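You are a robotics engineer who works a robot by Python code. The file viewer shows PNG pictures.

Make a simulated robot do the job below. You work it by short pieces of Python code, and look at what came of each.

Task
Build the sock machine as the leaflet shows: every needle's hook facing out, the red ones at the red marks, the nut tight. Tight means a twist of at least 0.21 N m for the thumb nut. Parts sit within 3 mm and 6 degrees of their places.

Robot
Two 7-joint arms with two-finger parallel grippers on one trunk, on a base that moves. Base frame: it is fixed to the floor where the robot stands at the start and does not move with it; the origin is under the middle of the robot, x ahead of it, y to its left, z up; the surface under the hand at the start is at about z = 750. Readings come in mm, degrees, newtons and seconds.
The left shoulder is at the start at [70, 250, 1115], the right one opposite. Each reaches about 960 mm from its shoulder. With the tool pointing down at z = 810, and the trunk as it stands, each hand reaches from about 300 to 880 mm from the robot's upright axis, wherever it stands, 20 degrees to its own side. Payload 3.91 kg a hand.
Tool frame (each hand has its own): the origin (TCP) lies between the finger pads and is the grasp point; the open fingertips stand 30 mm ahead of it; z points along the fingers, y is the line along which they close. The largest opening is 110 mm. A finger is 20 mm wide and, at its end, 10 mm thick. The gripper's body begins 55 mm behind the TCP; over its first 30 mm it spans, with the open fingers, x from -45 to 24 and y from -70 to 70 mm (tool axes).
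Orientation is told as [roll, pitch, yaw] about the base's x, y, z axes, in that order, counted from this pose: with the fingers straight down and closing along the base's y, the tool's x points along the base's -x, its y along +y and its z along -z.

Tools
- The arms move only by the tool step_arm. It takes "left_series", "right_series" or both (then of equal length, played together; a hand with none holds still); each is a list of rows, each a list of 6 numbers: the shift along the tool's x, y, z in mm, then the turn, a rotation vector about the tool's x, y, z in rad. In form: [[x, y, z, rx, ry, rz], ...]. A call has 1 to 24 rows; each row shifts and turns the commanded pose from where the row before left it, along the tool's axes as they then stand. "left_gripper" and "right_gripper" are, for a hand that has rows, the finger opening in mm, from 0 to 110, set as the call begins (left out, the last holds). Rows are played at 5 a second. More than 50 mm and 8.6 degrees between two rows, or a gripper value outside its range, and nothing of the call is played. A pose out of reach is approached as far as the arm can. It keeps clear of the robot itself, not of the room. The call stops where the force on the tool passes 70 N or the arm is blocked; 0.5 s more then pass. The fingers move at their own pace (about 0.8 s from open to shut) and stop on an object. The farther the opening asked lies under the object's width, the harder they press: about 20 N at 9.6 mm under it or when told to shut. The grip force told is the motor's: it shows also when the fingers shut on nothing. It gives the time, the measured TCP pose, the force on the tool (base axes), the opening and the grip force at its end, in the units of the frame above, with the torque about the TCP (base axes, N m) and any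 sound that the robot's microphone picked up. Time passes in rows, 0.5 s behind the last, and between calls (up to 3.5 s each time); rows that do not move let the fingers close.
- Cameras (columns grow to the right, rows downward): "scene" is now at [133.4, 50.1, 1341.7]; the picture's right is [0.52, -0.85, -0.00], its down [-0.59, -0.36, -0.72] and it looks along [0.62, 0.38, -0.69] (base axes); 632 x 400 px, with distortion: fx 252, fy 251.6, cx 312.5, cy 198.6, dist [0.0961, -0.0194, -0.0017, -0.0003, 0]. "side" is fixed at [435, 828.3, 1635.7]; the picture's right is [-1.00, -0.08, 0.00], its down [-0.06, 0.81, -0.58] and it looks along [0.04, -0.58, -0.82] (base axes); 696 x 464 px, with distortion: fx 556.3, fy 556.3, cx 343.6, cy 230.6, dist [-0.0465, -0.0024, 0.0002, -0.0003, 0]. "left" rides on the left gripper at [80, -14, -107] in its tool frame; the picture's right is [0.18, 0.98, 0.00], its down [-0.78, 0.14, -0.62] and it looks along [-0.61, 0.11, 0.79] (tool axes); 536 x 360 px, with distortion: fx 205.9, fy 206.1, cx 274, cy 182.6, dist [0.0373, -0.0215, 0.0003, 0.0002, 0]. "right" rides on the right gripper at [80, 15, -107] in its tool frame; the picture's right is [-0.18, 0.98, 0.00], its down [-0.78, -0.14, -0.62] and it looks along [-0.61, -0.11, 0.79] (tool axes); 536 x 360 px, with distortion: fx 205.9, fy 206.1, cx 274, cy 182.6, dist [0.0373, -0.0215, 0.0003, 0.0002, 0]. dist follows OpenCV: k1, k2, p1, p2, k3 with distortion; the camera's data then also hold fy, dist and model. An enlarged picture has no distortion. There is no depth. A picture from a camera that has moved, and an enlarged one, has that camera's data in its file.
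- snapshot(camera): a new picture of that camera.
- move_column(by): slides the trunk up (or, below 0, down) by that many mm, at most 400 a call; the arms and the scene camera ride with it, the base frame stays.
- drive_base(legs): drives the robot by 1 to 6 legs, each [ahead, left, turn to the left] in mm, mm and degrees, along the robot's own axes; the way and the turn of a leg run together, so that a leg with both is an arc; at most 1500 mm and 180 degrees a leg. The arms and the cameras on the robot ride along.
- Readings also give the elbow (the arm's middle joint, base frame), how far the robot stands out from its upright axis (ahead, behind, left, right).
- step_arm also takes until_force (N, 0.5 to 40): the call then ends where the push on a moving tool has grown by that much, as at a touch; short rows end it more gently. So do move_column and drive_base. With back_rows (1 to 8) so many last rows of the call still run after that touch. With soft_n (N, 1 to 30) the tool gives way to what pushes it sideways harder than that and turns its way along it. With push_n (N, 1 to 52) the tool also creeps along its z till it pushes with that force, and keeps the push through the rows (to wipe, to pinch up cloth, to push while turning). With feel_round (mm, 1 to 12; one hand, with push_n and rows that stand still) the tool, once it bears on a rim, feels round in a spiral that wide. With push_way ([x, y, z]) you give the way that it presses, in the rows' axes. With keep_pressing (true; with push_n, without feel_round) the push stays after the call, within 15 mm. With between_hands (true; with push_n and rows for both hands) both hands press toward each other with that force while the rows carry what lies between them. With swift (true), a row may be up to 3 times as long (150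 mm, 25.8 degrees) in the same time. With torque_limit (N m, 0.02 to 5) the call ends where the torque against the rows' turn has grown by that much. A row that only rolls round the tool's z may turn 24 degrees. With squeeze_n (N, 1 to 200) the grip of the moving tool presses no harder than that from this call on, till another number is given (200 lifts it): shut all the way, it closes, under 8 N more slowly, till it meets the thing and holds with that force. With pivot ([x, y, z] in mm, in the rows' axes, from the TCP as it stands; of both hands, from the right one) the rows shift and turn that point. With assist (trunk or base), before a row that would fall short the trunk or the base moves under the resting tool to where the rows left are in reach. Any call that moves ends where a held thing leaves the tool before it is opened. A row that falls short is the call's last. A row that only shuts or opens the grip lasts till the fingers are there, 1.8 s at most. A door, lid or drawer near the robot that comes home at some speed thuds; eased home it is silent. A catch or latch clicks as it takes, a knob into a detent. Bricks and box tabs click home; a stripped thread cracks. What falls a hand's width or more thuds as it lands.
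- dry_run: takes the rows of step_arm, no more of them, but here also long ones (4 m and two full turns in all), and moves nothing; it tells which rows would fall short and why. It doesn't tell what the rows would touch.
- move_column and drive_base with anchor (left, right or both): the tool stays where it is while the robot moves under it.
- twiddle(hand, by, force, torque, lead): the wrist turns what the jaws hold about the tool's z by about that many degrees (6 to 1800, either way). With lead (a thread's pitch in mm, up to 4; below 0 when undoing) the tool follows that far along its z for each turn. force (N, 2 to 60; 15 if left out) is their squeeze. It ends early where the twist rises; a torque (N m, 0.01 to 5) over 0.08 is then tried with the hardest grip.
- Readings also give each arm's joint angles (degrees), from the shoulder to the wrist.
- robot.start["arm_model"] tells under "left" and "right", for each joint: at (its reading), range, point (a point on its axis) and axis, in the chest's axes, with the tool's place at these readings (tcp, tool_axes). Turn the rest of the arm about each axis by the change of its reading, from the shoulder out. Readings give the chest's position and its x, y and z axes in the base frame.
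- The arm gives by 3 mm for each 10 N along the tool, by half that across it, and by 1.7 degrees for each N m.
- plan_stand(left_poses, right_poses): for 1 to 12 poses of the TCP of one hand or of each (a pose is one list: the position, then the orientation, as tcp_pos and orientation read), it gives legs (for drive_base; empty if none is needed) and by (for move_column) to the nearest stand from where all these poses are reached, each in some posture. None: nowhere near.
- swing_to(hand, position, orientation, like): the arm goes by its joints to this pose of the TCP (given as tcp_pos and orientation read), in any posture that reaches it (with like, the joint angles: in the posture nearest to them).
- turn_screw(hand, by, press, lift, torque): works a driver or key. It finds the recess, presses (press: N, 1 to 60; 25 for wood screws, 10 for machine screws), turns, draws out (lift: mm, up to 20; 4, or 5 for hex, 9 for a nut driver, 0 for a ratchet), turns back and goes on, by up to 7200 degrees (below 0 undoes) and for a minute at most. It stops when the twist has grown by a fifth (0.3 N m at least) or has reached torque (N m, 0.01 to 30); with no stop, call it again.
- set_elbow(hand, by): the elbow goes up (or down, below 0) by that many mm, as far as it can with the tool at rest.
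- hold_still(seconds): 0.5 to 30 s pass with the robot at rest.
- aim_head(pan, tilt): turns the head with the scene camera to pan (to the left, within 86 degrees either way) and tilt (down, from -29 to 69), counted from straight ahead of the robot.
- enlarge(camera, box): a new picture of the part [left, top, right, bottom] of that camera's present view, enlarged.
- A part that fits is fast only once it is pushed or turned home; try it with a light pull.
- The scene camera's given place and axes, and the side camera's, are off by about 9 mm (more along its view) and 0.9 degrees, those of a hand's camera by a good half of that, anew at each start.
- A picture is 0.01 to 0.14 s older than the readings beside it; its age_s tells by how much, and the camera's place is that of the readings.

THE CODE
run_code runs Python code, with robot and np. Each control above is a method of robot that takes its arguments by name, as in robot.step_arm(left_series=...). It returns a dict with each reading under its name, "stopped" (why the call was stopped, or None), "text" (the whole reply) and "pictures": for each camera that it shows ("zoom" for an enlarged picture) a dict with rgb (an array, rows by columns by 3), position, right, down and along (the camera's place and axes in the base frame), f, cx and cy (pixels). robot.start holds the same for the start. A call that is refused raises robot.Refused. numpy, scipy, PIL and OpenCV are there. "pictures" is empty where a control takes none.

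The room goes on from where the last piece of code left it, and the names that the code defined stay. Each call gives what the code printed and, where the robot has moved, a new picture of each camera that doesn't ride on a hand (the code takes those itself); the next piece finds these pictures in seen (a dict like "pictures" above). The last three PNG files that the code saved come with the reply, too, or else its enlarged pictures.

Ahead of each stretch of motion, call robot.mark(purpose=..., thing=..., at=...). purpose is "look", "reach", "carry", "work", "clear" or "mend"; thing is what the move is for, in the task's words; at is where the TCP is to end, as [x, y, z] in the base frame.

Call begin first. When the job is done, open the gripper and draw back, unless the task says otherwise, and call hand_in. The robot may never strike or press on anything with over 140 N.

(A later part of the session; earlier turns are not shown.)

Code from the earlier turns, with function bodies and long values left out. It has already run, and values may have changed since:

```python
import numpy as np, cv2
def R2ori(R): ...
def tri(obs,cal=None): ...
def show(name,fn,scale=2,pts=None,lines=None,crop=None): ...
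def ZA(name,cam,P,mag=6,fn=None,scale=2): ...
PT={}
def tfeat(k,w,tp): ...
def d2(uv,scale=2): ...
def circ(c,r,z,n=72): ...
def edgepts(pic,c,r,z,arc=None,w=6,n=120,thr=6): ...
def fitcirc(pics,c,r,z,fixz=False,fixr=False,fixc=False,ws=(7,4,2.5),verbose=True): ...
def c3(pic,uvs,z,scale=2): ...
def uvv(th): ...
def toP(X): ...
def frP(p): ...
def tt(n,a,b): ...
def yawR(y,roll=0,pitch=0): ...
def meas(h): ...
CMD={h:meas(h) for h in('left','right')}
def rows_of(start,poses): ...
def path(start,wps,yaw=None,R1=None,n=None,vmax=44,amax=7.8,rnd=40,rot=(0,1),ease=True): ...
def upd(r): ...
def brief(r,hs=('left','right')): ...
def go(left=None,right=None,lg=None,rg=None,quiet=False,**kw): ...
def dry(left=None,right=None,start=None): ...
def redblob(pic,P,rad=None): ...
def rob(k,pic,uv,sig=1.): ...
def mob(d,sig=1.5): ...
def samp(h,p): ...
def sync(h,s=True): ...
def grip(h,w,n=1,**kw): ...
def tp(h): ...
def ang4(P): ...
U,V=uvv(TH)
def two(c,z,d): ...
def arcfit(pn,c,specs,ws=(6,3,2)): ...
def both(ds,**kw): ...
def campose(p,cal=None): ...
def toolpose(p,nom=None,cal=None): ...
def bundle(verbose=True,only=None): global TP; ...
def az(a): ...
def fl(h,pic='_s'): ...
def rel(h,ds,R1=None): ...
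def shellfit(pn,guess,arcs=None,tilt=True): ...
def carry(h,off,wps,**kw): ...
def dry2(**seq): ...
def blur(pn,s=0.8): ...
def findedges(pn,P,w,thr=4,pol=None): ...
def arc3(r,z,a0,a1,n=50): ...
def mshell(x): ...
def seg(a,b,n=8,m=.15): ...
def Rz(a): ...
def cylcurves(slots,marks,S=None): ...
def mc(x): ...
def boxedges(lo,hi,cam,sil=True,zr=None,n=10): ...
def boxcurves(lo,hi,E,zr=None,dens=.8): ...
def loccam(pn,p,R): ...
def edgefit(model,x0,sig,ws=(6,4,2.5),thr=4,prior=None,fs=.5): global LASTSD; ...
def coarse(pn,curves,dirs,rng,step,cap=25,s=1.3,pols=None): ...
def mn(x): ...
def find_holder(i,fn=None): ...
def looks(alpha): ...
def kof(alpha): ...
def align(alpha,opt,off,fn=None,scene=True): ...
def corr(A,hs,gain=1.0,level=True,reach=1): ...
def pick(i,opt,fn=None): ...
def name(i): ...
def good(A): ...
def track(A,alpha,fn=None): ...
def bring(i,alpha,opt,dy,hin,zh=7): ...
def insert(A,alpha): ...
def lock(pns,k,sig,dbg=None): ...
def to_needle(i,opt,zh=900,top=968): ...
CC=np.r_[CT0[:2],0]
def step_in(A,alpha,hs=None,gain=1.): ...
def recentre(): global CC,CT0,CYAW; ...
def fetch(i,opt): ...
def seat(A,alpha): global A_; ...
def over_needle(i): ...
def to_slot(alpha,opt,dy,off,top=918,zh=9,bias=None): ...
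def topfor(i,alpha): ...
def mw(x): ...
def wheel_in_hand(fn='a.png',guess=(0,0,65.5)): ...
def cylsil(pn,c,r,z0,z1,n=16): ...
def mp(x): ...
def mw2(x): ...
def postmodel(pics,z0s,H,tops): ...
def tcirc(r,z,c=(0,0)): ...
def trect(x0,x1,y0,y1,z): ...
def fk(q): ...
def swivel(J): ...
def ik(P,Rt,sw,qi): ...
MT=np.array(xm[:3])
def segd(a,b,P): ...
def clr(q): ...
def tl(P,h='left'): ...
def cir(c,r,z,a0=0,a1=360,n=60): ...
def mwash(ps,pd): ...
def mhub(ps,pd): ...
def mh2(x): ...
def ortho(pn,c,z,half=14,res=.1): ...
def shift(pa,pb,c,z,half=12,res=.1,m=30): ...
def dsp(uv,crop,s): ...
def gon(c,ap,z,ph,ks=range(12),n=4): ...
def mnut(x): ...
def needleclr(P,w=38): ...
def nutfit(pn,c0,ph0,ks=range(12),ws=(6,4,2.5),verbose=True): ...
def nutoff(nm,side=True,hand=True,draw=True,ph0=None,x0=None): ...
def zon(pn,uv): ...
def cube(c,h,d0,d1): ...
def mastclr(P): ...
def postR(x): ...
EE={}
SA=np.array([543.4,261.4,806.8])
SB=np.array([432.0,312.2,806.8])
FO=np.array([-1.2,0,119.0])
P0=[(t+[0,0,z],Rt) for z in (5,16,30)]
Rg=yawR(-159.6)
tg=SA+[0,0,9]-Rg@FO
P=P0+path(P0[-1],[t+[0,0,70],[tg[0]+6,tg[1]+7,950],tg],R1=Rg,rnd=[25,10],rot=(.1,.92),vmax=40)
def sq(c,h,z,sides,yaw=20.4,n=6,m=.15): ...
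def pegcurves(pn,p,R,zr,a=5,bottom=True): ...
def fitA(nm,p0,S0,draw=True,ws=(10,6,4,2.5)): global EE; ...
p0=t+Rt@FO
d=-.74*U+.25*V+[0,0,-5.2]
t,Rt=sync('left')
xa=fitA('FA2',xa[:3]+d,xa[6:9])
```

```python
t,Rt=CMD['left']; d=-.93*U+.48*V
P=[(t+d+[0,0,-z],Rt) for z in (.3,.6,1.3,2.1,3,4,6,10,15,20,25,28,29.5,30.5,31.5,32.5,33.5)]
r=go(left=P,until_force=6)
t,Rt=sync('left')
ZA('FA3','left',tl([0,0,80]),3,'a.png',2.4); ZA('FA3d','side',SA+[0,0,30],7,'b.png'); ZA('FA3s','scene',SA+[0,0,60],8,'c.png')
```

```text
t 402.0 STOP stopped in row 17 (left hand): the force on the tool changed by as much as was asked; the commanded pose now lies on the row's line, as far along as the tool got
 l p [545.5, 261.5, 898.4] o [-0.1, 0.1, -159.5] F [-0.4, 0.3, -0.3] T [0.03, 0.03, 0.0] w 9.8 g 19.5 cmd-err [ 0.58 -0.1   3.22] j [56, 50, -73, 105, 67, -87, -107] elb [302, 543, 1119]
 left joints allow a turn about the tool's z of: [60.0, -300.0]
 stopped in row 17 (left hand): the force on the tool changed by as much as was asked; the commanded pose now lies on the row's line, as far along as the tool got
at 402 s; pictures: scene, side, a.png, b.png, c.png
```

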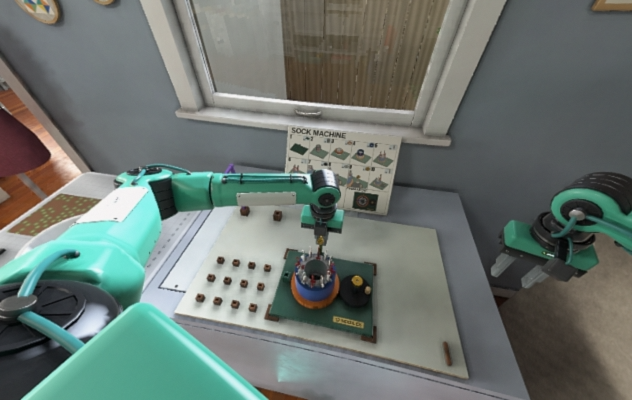

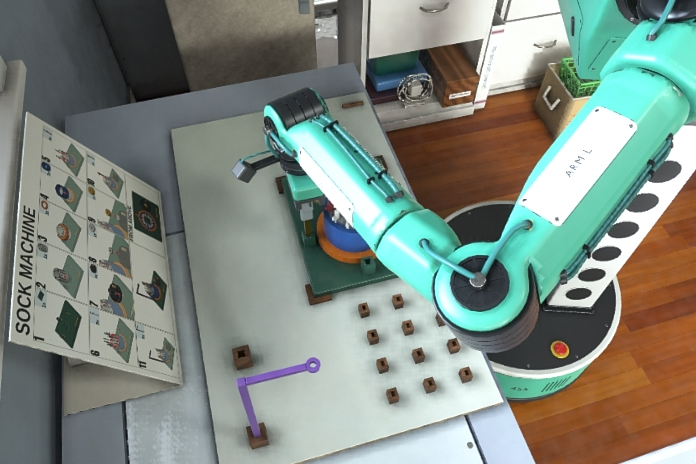

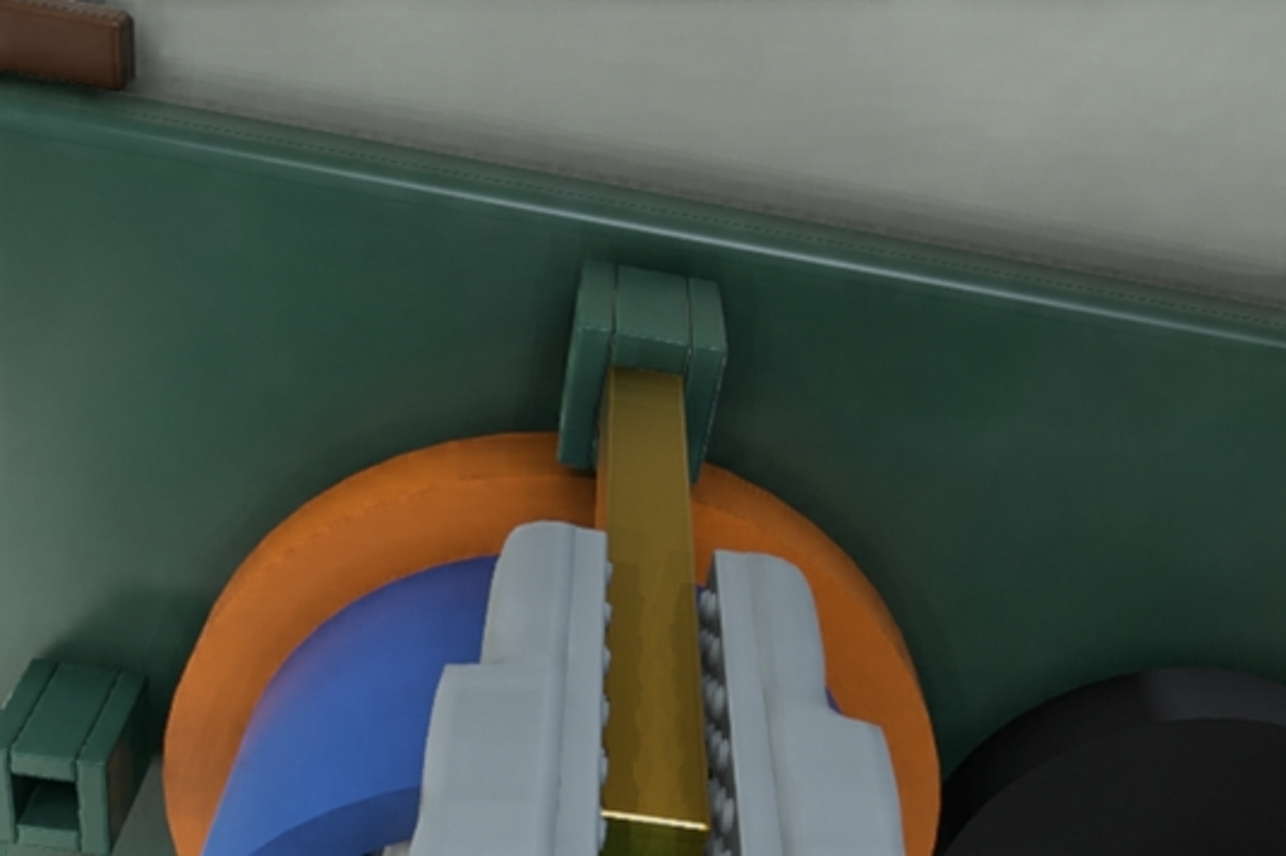

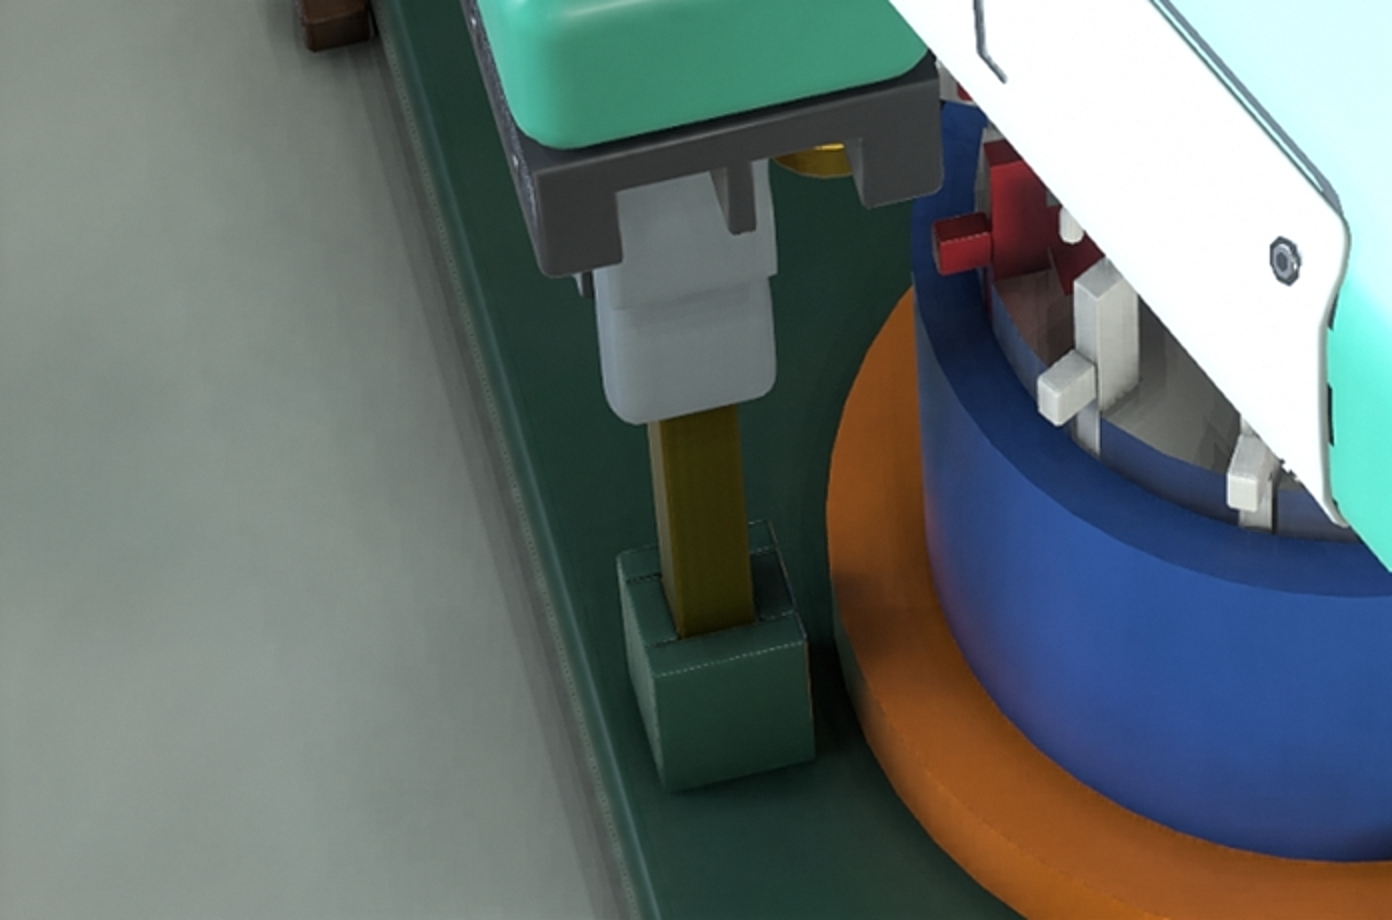

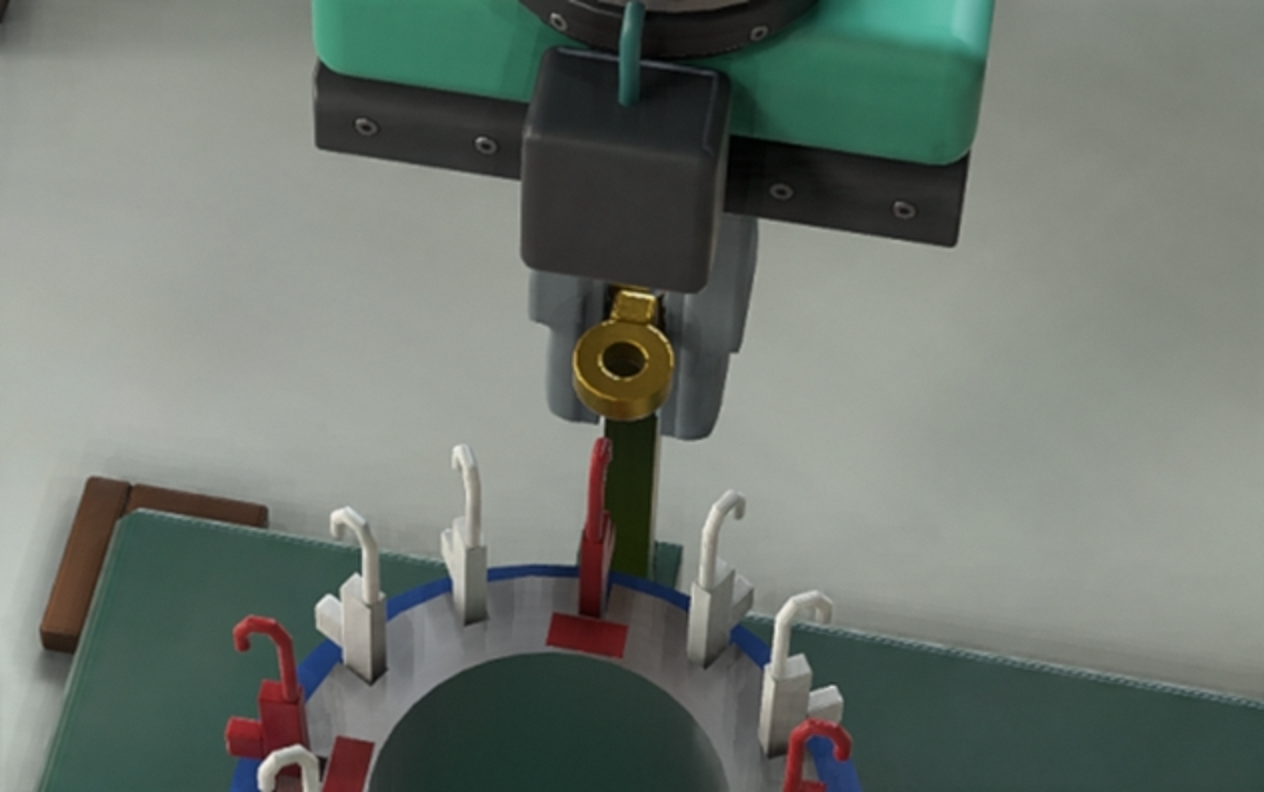

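```python
robot.mark(purpose='work',thing='brass yarn feeder',at=[544,262,897])
r=go(left=rel('left',[[0,0,z] for z in (1.5,3,4,5,6,7)]),until_force=14)
print(r['text'][-400:])
t,Rt=sync('left')
ZA('FA4d','side',SA+[0,0,30],7); ZA('FA4s','scene',SA+[0,0,60],8)
print('eye shift',shift('FA3s','FA4s',SA-20*U,905,11),'ref',shift('FA3s','FA4s',CC[:2]+40*U[:2],863,10))
```

```text
t 404.1 STOP stopped in row 6 (left hand): the force on the tool changed by as much as was asked; the commanded pose now lies on the row's line, as far along as the tool got
 l p [545.1, 262.0, 898.4] o [0.0, 0.2, -159.5] F [1.3, -0.9, -0.5] T [-0.08, -0.13, 0.0] w 9.8 g 20.1 cmd-err [0.91 0.31 5.48] j [56, 50, -72, 105, 67, -86, -107] elb [298, 546, 1120]
 left joints allow a turn about the tool's z of: [60.0, -300.0]
 stopped in row 6 (left hand): the force on the tool changed by as much as was asked; the commanded pose now lies on the row's line, as far along as the tool got
2.0, 238.0]
robot x, y, heading: [-1.5, -1.9, -0.1]
stands out: [641.0, 290.0, 624.0, 543.0]
chest position: [6.1, 0.9, 1266.1]
chest axes: [[1.0, -0.0001, -0.004], [0.0001, 1.0, -0.0004], [0.004, 0.0004, 1.0]]
head pan, tilt: [31.2, 43.3]
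stopped in row 6 (left hand): the force on the tool changed by as much as was asked; the commanded pose now lies on the row's line, as far along as the tool got
eye shift (array([-0.4,  0.5]), 0.99) ref (array([-0.1,  0. ]), 1.0)
at 404 s; pictures: scene, side, 1025_zoom.png, 1027_zoom.png
```

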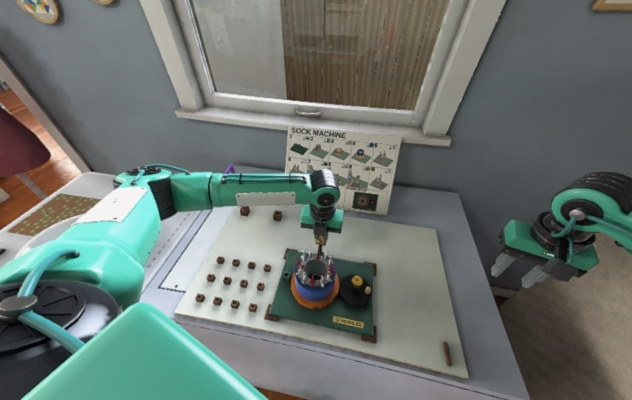

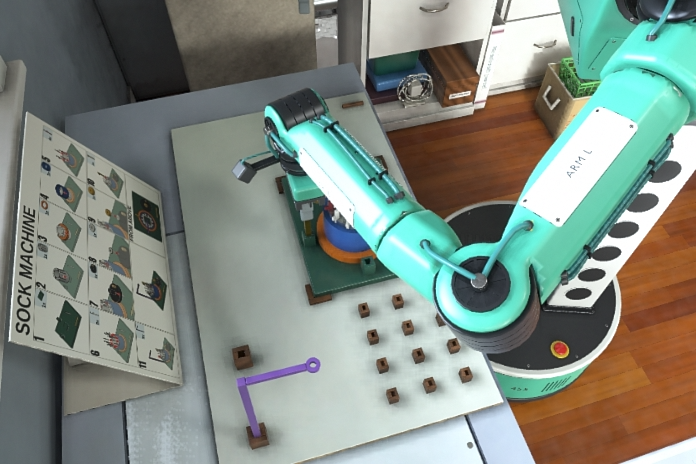

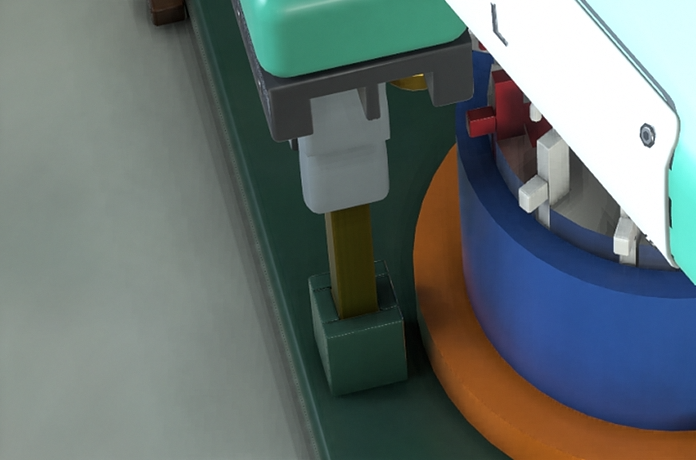

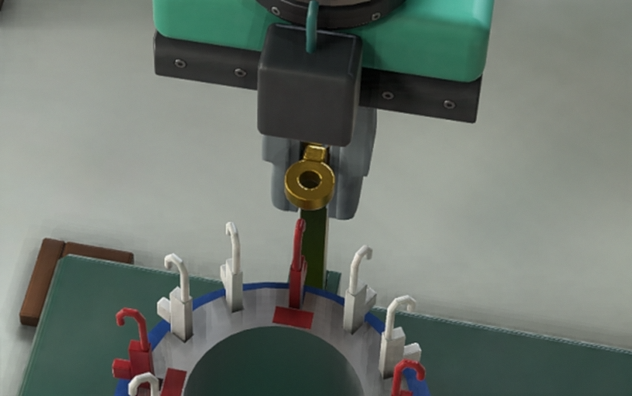

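```python
EE={}; mm=postmodel(['ms_d','ms_s'],[(-195,-10),(-195,-25)],235,[1,1])
xm,info=edgefit(mm,[*MT,.95,-2.39,20.4,10],[2,2,2,2,2,1,.1],ws=(5,3,2)); print(xm,info,LASTSD)
me2,e=tri([('ms_s',d2((345,258))),('ms_d',d2((1096,127)))]); print(me2,e,np.degrees(np.arctan2(*(me2-xm[:3])[[1,0]]))+180)
MT=np.array(xm[:3]); xm[5]=20.3; Rm=postR(xm); Rg=Rm@Rz(-20.4)@yawR(-159.6); print(R2ori(Rg)); ax=Rm[:,2]
t,Rt=CMD['left']
P=[CMD['left']]+path(CMD['left'],[t+[0,0,65],[558,450,1055],MT+ax*62,MT+ax*39],R1=Rg,rnd=[22,60,18],rot=(.2,.8),vmax=44)
print(len(P),dry2(left=P),mastclr(P)); print([np.round(p[0]).tolist() for p in P])
robot.mark(purpose='reach',thing='purple mast',at=[571,612,990])
r=go(left=P+[P[-1]]*2,lg=30)
t,Rt=sync('left'); print(t,R2ori(Rt))
ZA('MA1','left',MT-ax*30,2.5,'a.png',2.4); ZA('FA5s','scene',SA+[0,0,50],8,'b.png'); ZA('FA5d','side',SA+[0,0,55],6,'c.png')
```

```text
[ 570.36  612.46 1000.09    0.82   -2.55   20.02    9.98] [(7, 0.9), (10, 0.3), (14, 0.3), (7, 0.0), (7, 0.1), (7, 0.5), (7, 0.5), (14, 0.3), (14, 0.9), (14, 0.2), (7, 0.3), (7, 0.4), (6, 0.1), (6, 1.6)] [0.1  0.09 0.19 0.09 0.06 0.68 0.07]
[489.58 582.12 996.01] [0.48, 0.48] 20.58616998224315
[   0.11    2.68 -159.7 ]
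13 every row is in reach [264, 265, 260, 231, 202, 177, 157, 139, 124, 116, 120, 110, 95]
[[544.0, 262.0, 898.0], [544.0, 262.0, 919.0], [544.0, 267.0, 960.0], [547.0, 301.0, 982.0], [550.0, 339.0, 1001.0], [552.0, 376.0, 1019.0], [555.0, 414.0, 1037.0], [558.0, 453.0, 1050.0], [561.0, 494.0, 1057.0], [563.0, 536.0, 1059.0], [566.0, 578.0, 1061.0], [568.0, 610.0, 1053.0], [569.0, 612.0, 1039.0]]
t 408.2
 l p [568.5, 611.9, 1038.9] o [0.1, 2.5, -159.6] F [0.0, -0.2, -0.8] T [0.0, 0.03, -0.03] w 29.6 g 0.0 cmd-err [-0.13 -0.   -0.15] j [63, 74, -61, 83, 82, -90, -153] elb [189, 627, 1221]
 left_mean force: [0.04, 0.02, 0.0]
 right_mean force: [0.01, -0.06, 0.03]
 left joints allow a turn about the tool's z of: [10.0, -320.0]
[ 568.15  612.24 1037.91] [   0.18    2.46 -159.63]
at 408 s; pictures: scene, side, a.png, b.png, c.png
```

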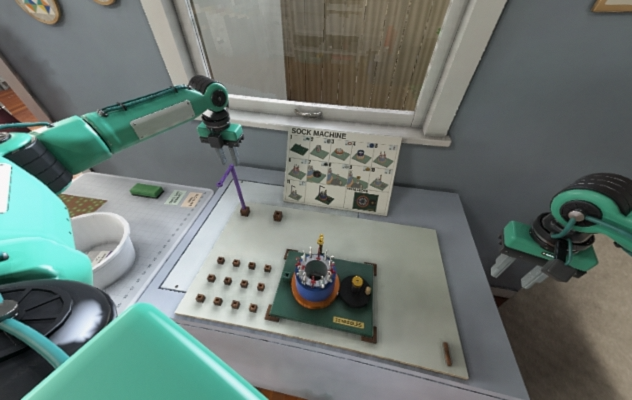

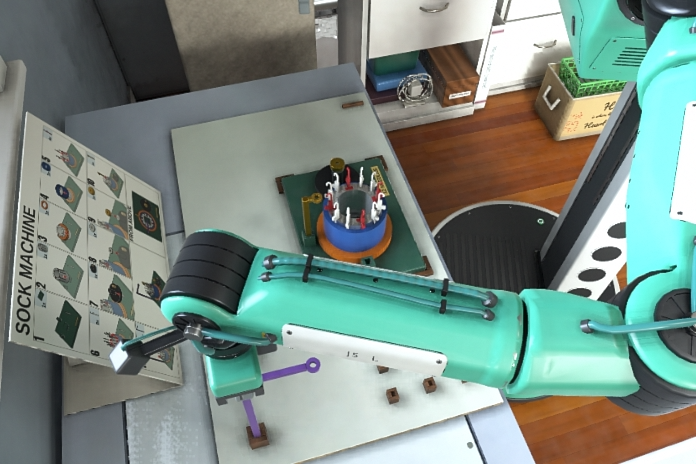

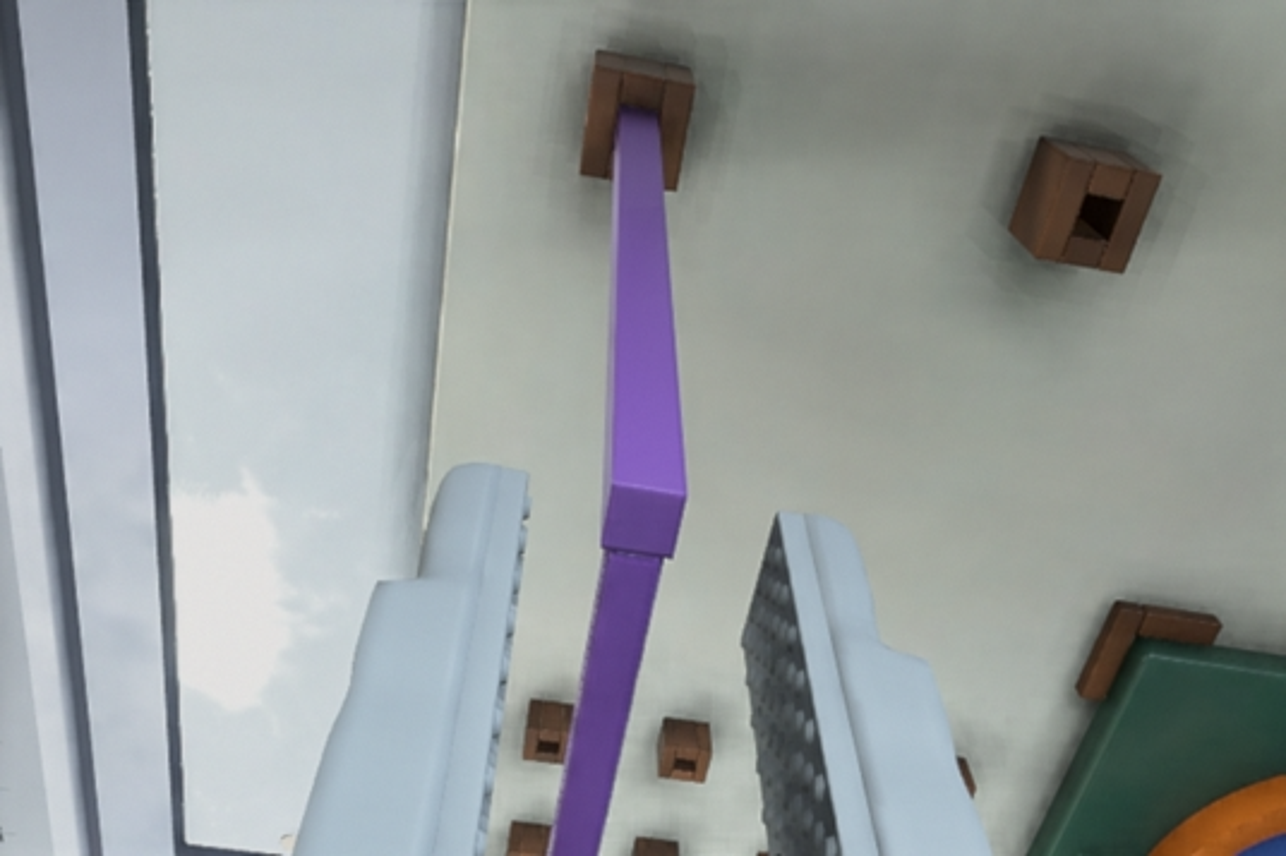

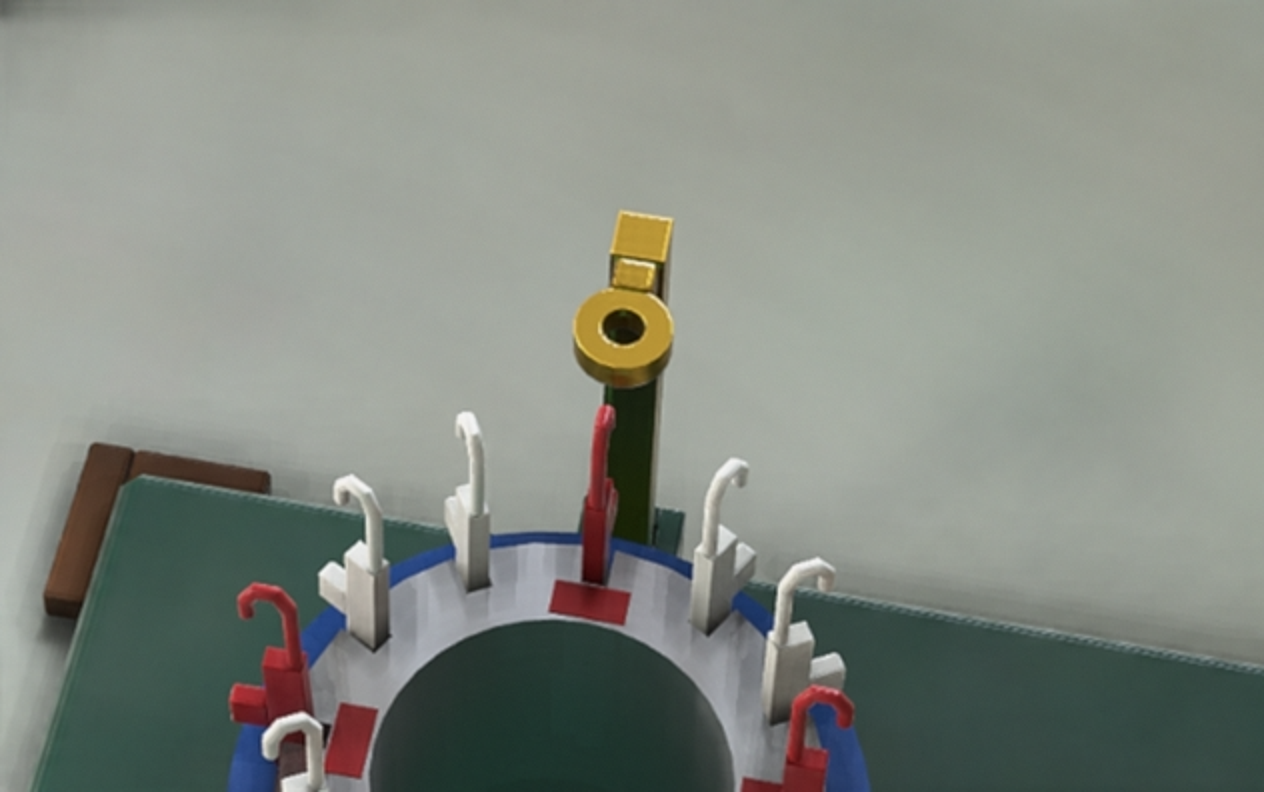

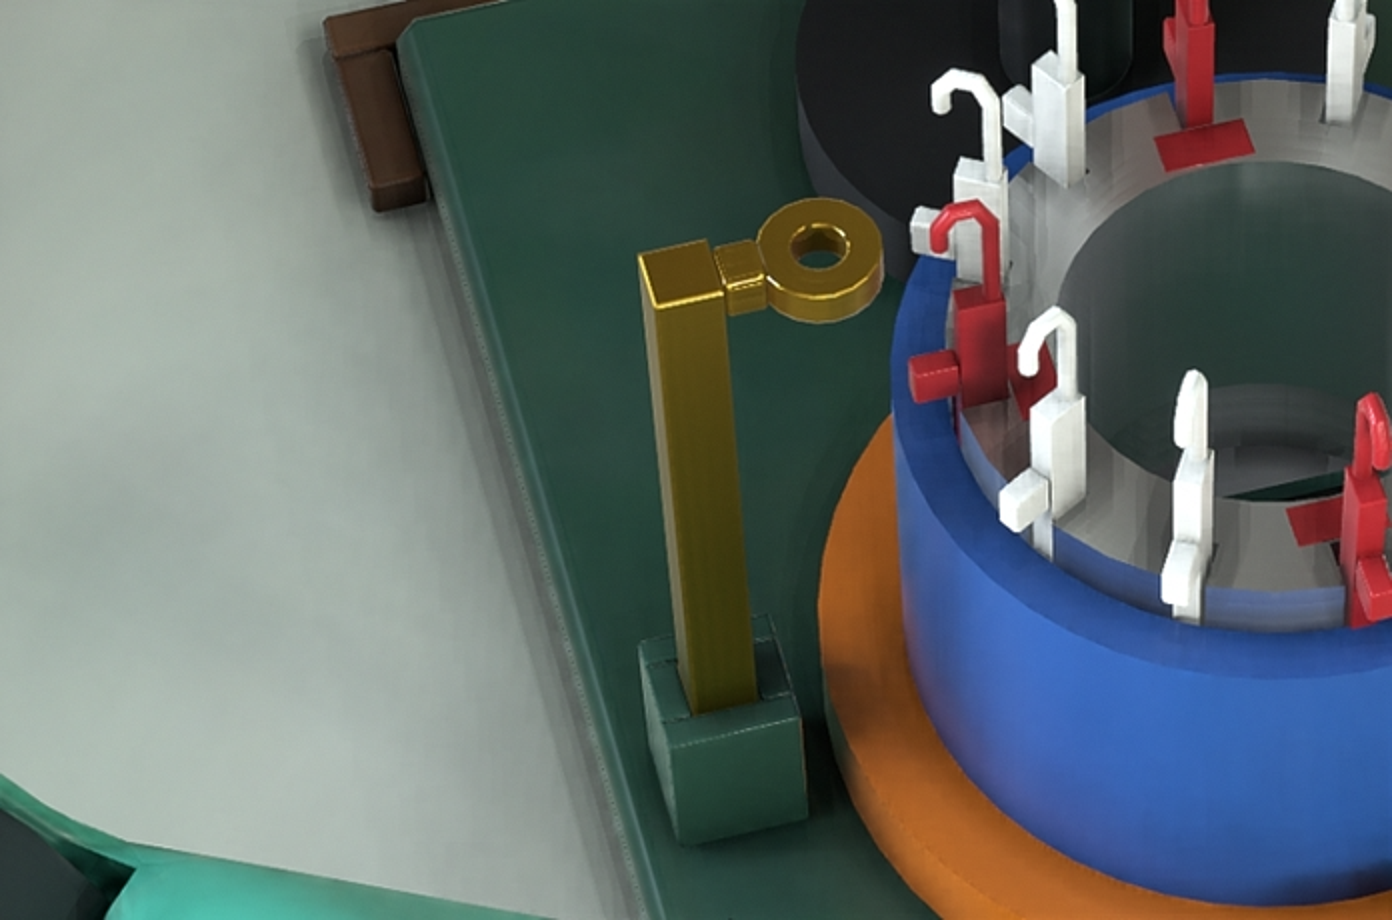

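```python
EE={}; m=postmodel(['MA1'],[(-195,-4)],235,[1])
x,info=edgefit(m,[*MT,*xm[3:6],10],[3,3,.5,.15,.15,2,.05],ws=(8,6,4,2.5)); print(x,info); MTt=Rt.T@(x[:3]-t); print('mast top in tool',MTt,'axis in tool',Rt.T@-postR(x)[:,2])
show('MA1','a.png',2.4,lines=[c for p,c in m(x)])
assert abs(MTt[:2]).max()<4
d=np.array([MTt[0],MTt[1],MTt[2]+10])
P=rel('left',[d*[.6,.6,.15],d*[1,1,.45],d*[1,1,.8],d])
r=go(left=P)
r=go(left=[CMD['left']]*3,lg=0,squeeze_n=30)
t,Rt=sync('left'); print(t,R2ori(Rt))
ZA('MA2','left',tl([0,0,50]),2,'b.png',2.4); ZA('MA2s','scene',MT+[0,0,-90],4,'c.png')
```

```text
[ 570.33  612.97 1000.04    0.91   -2.49   20.49    9.99] [(7, 0.3), (14, 0.2), (13, 0.3), (7, 0.0), (7, 0.3), (3, 0.4), (7, 0.0)]
mast top in tool [ 0.67 -0.04 37.93] axis in tool [ 0. -0.  1.]
t 409.4
 l p [571.6, 611.6, 991.0] o [0.0, 2.4, -159.6] F [0.0, -0.5, 0.3] T [0.0, 0.04, -0.02] w 29.6 g 0.2 cmd-err [ 0.86 -1.49  0.95] j [60, 73, -62, 81, 81, -85, -154] elb [188, 627, 1206]
 left joints allow a turn about the tool's z of: [10.0, -320.0]
t 410.4
 l p [571.7, 611.3, 991.4] o [-0.1, 2.4, -159.6] F [0.2, 0.5, 2.2] T [0.09, -0.02, 0.0] w 9.5 g 19.1 cmd-err [ 0.96 -1.79  1.35] j [60, 73, -62, 81, 81, -85, -153] elb [192, 627, 1203]
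 left_mean force: [0.19, 0.21, 0.37]
 right_mean force: [0.07, 0.05, -0.02]
 left joints allow a turn about the tool's z of: [10.0, -320.0]
[571.12 611.87 992.01] [  -0.06    2.49 -159.53]
at 410 s; pictures: scene, side, a.png, b.png, c.png
```

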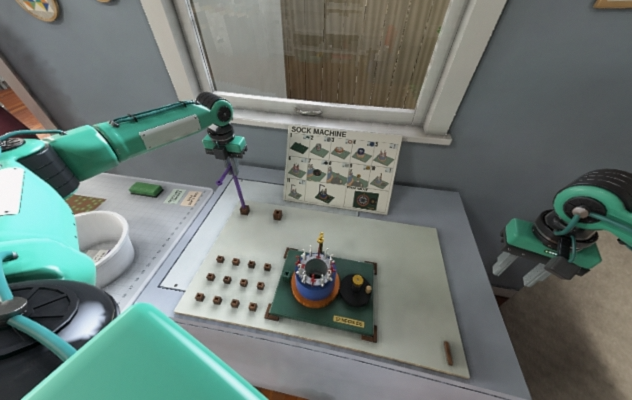

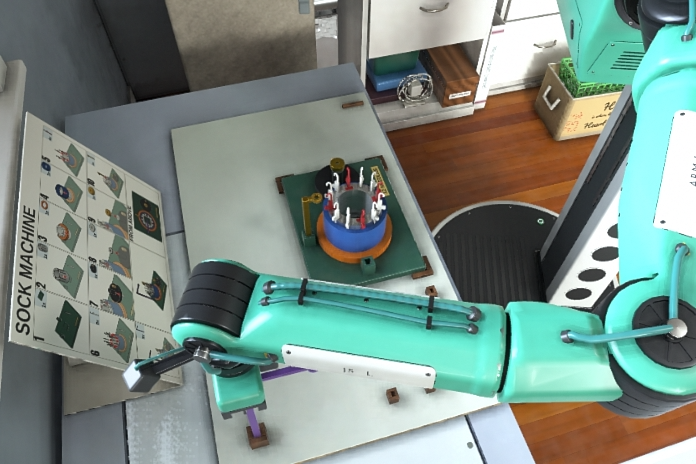

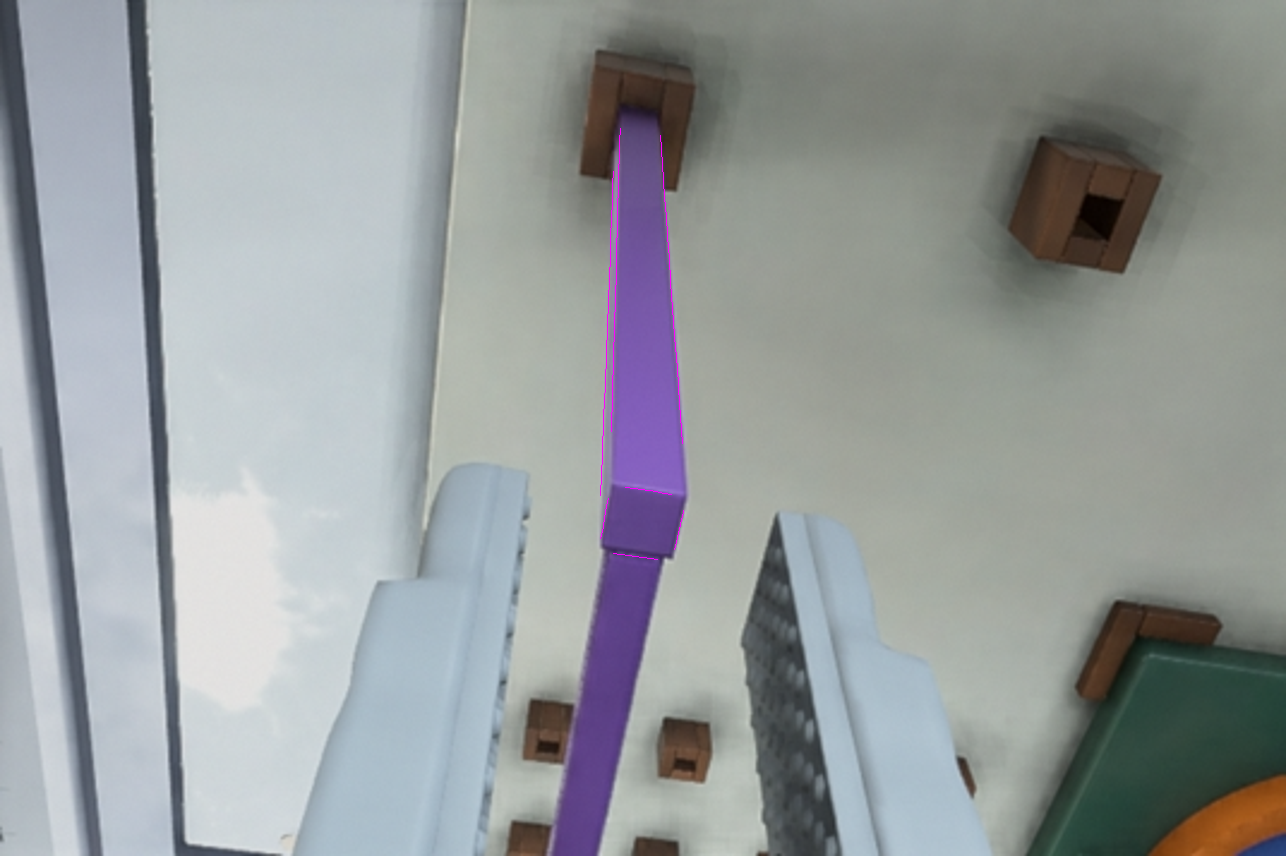

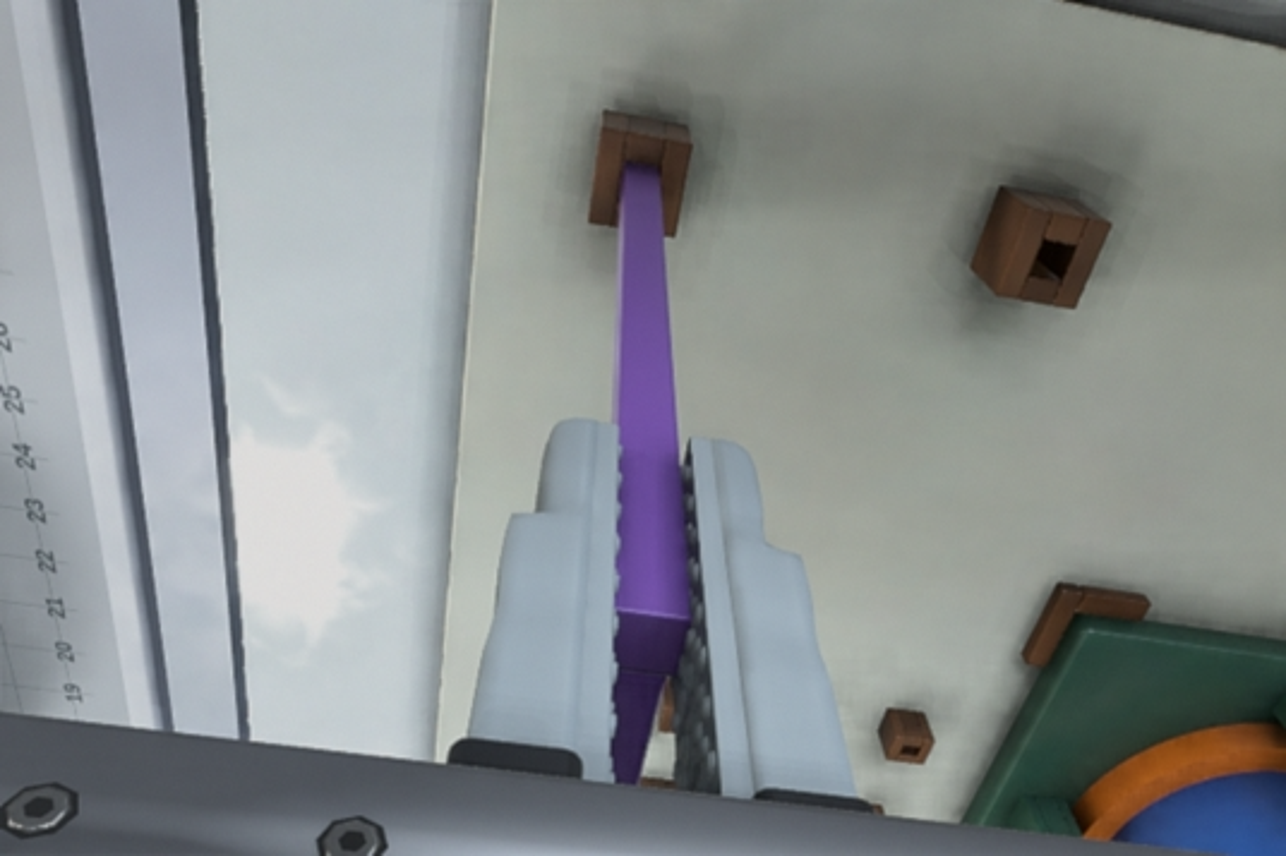

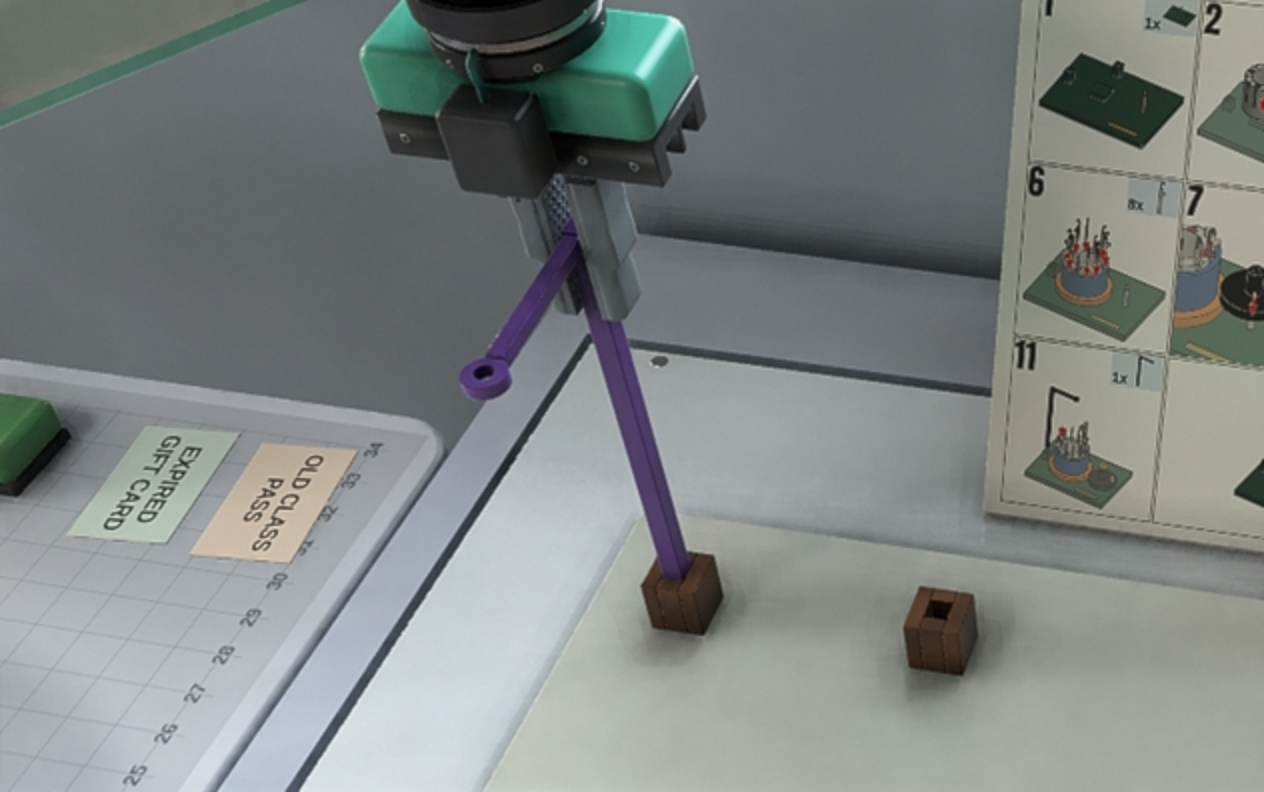

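```python
t,Rt=CMD['left']; MO=np.array([0,0,230.5]); f0=t+Rt@MO; print(f0)
P0=rel('left',[[0,0,-z] for z in (5,16,30)])
Rg=yawR(-69.6); fa=P0[-1][0]+Rt@MO
Q=path((fa,Rt),[fa+ax*45,SB+[8,14,28],SB+[0,0,9]],R1=Rg,rnd=[25,14],rot=(.08,.9),vmax=38)
P=P0+[(p-R@MO,R) for p,R in Q]
print(len(P),dry2(left=P),P[-1][0])
robot.mark(purpose='carry',thing='purple mast',at=[432,312,1009])
r=go(left=P+[P[-1]]*3)
t,Rt=sync('left'); print(t,R2ori(Rt))
ZA('MB1','left',tl([0,0,200]),6,'a.png',2.4); ZA('MB1s','scene',SB+[0,0,40],9,'b.png'); ZA('MB1d','side',SB+[0,0,35],9,'c.png')
```

```text
[580.41 615.59 761.73]
19 every row is in reach [ 432.   312.2 1046.3]
t 415.5
 l p [433.4, 314.4, 1045.5] o [-0.4, -0.1, -70.0] F [0.5, 0.1, 0.2] T [-0.01, 0.0, 0.0] w 9.5 g 19.8 cmd-err [ 1.4  2.2 -0.8] j [61, 68, -61, 130, 83, -98, -12] elb [222, 616, 1192]
 left_mean force: [0.16, 0.19, -1.0]
 right_mean force: [-0.17, -0.25, 0.12]
 left joints allow a turn about the tool's z of: [160.0, -180.0]
[ 431.81  313.97 1045.53] [ -0.35  -0.02 -69.93]
at 416 s; pictures: scene, side, a.png, b.png, c.png
```

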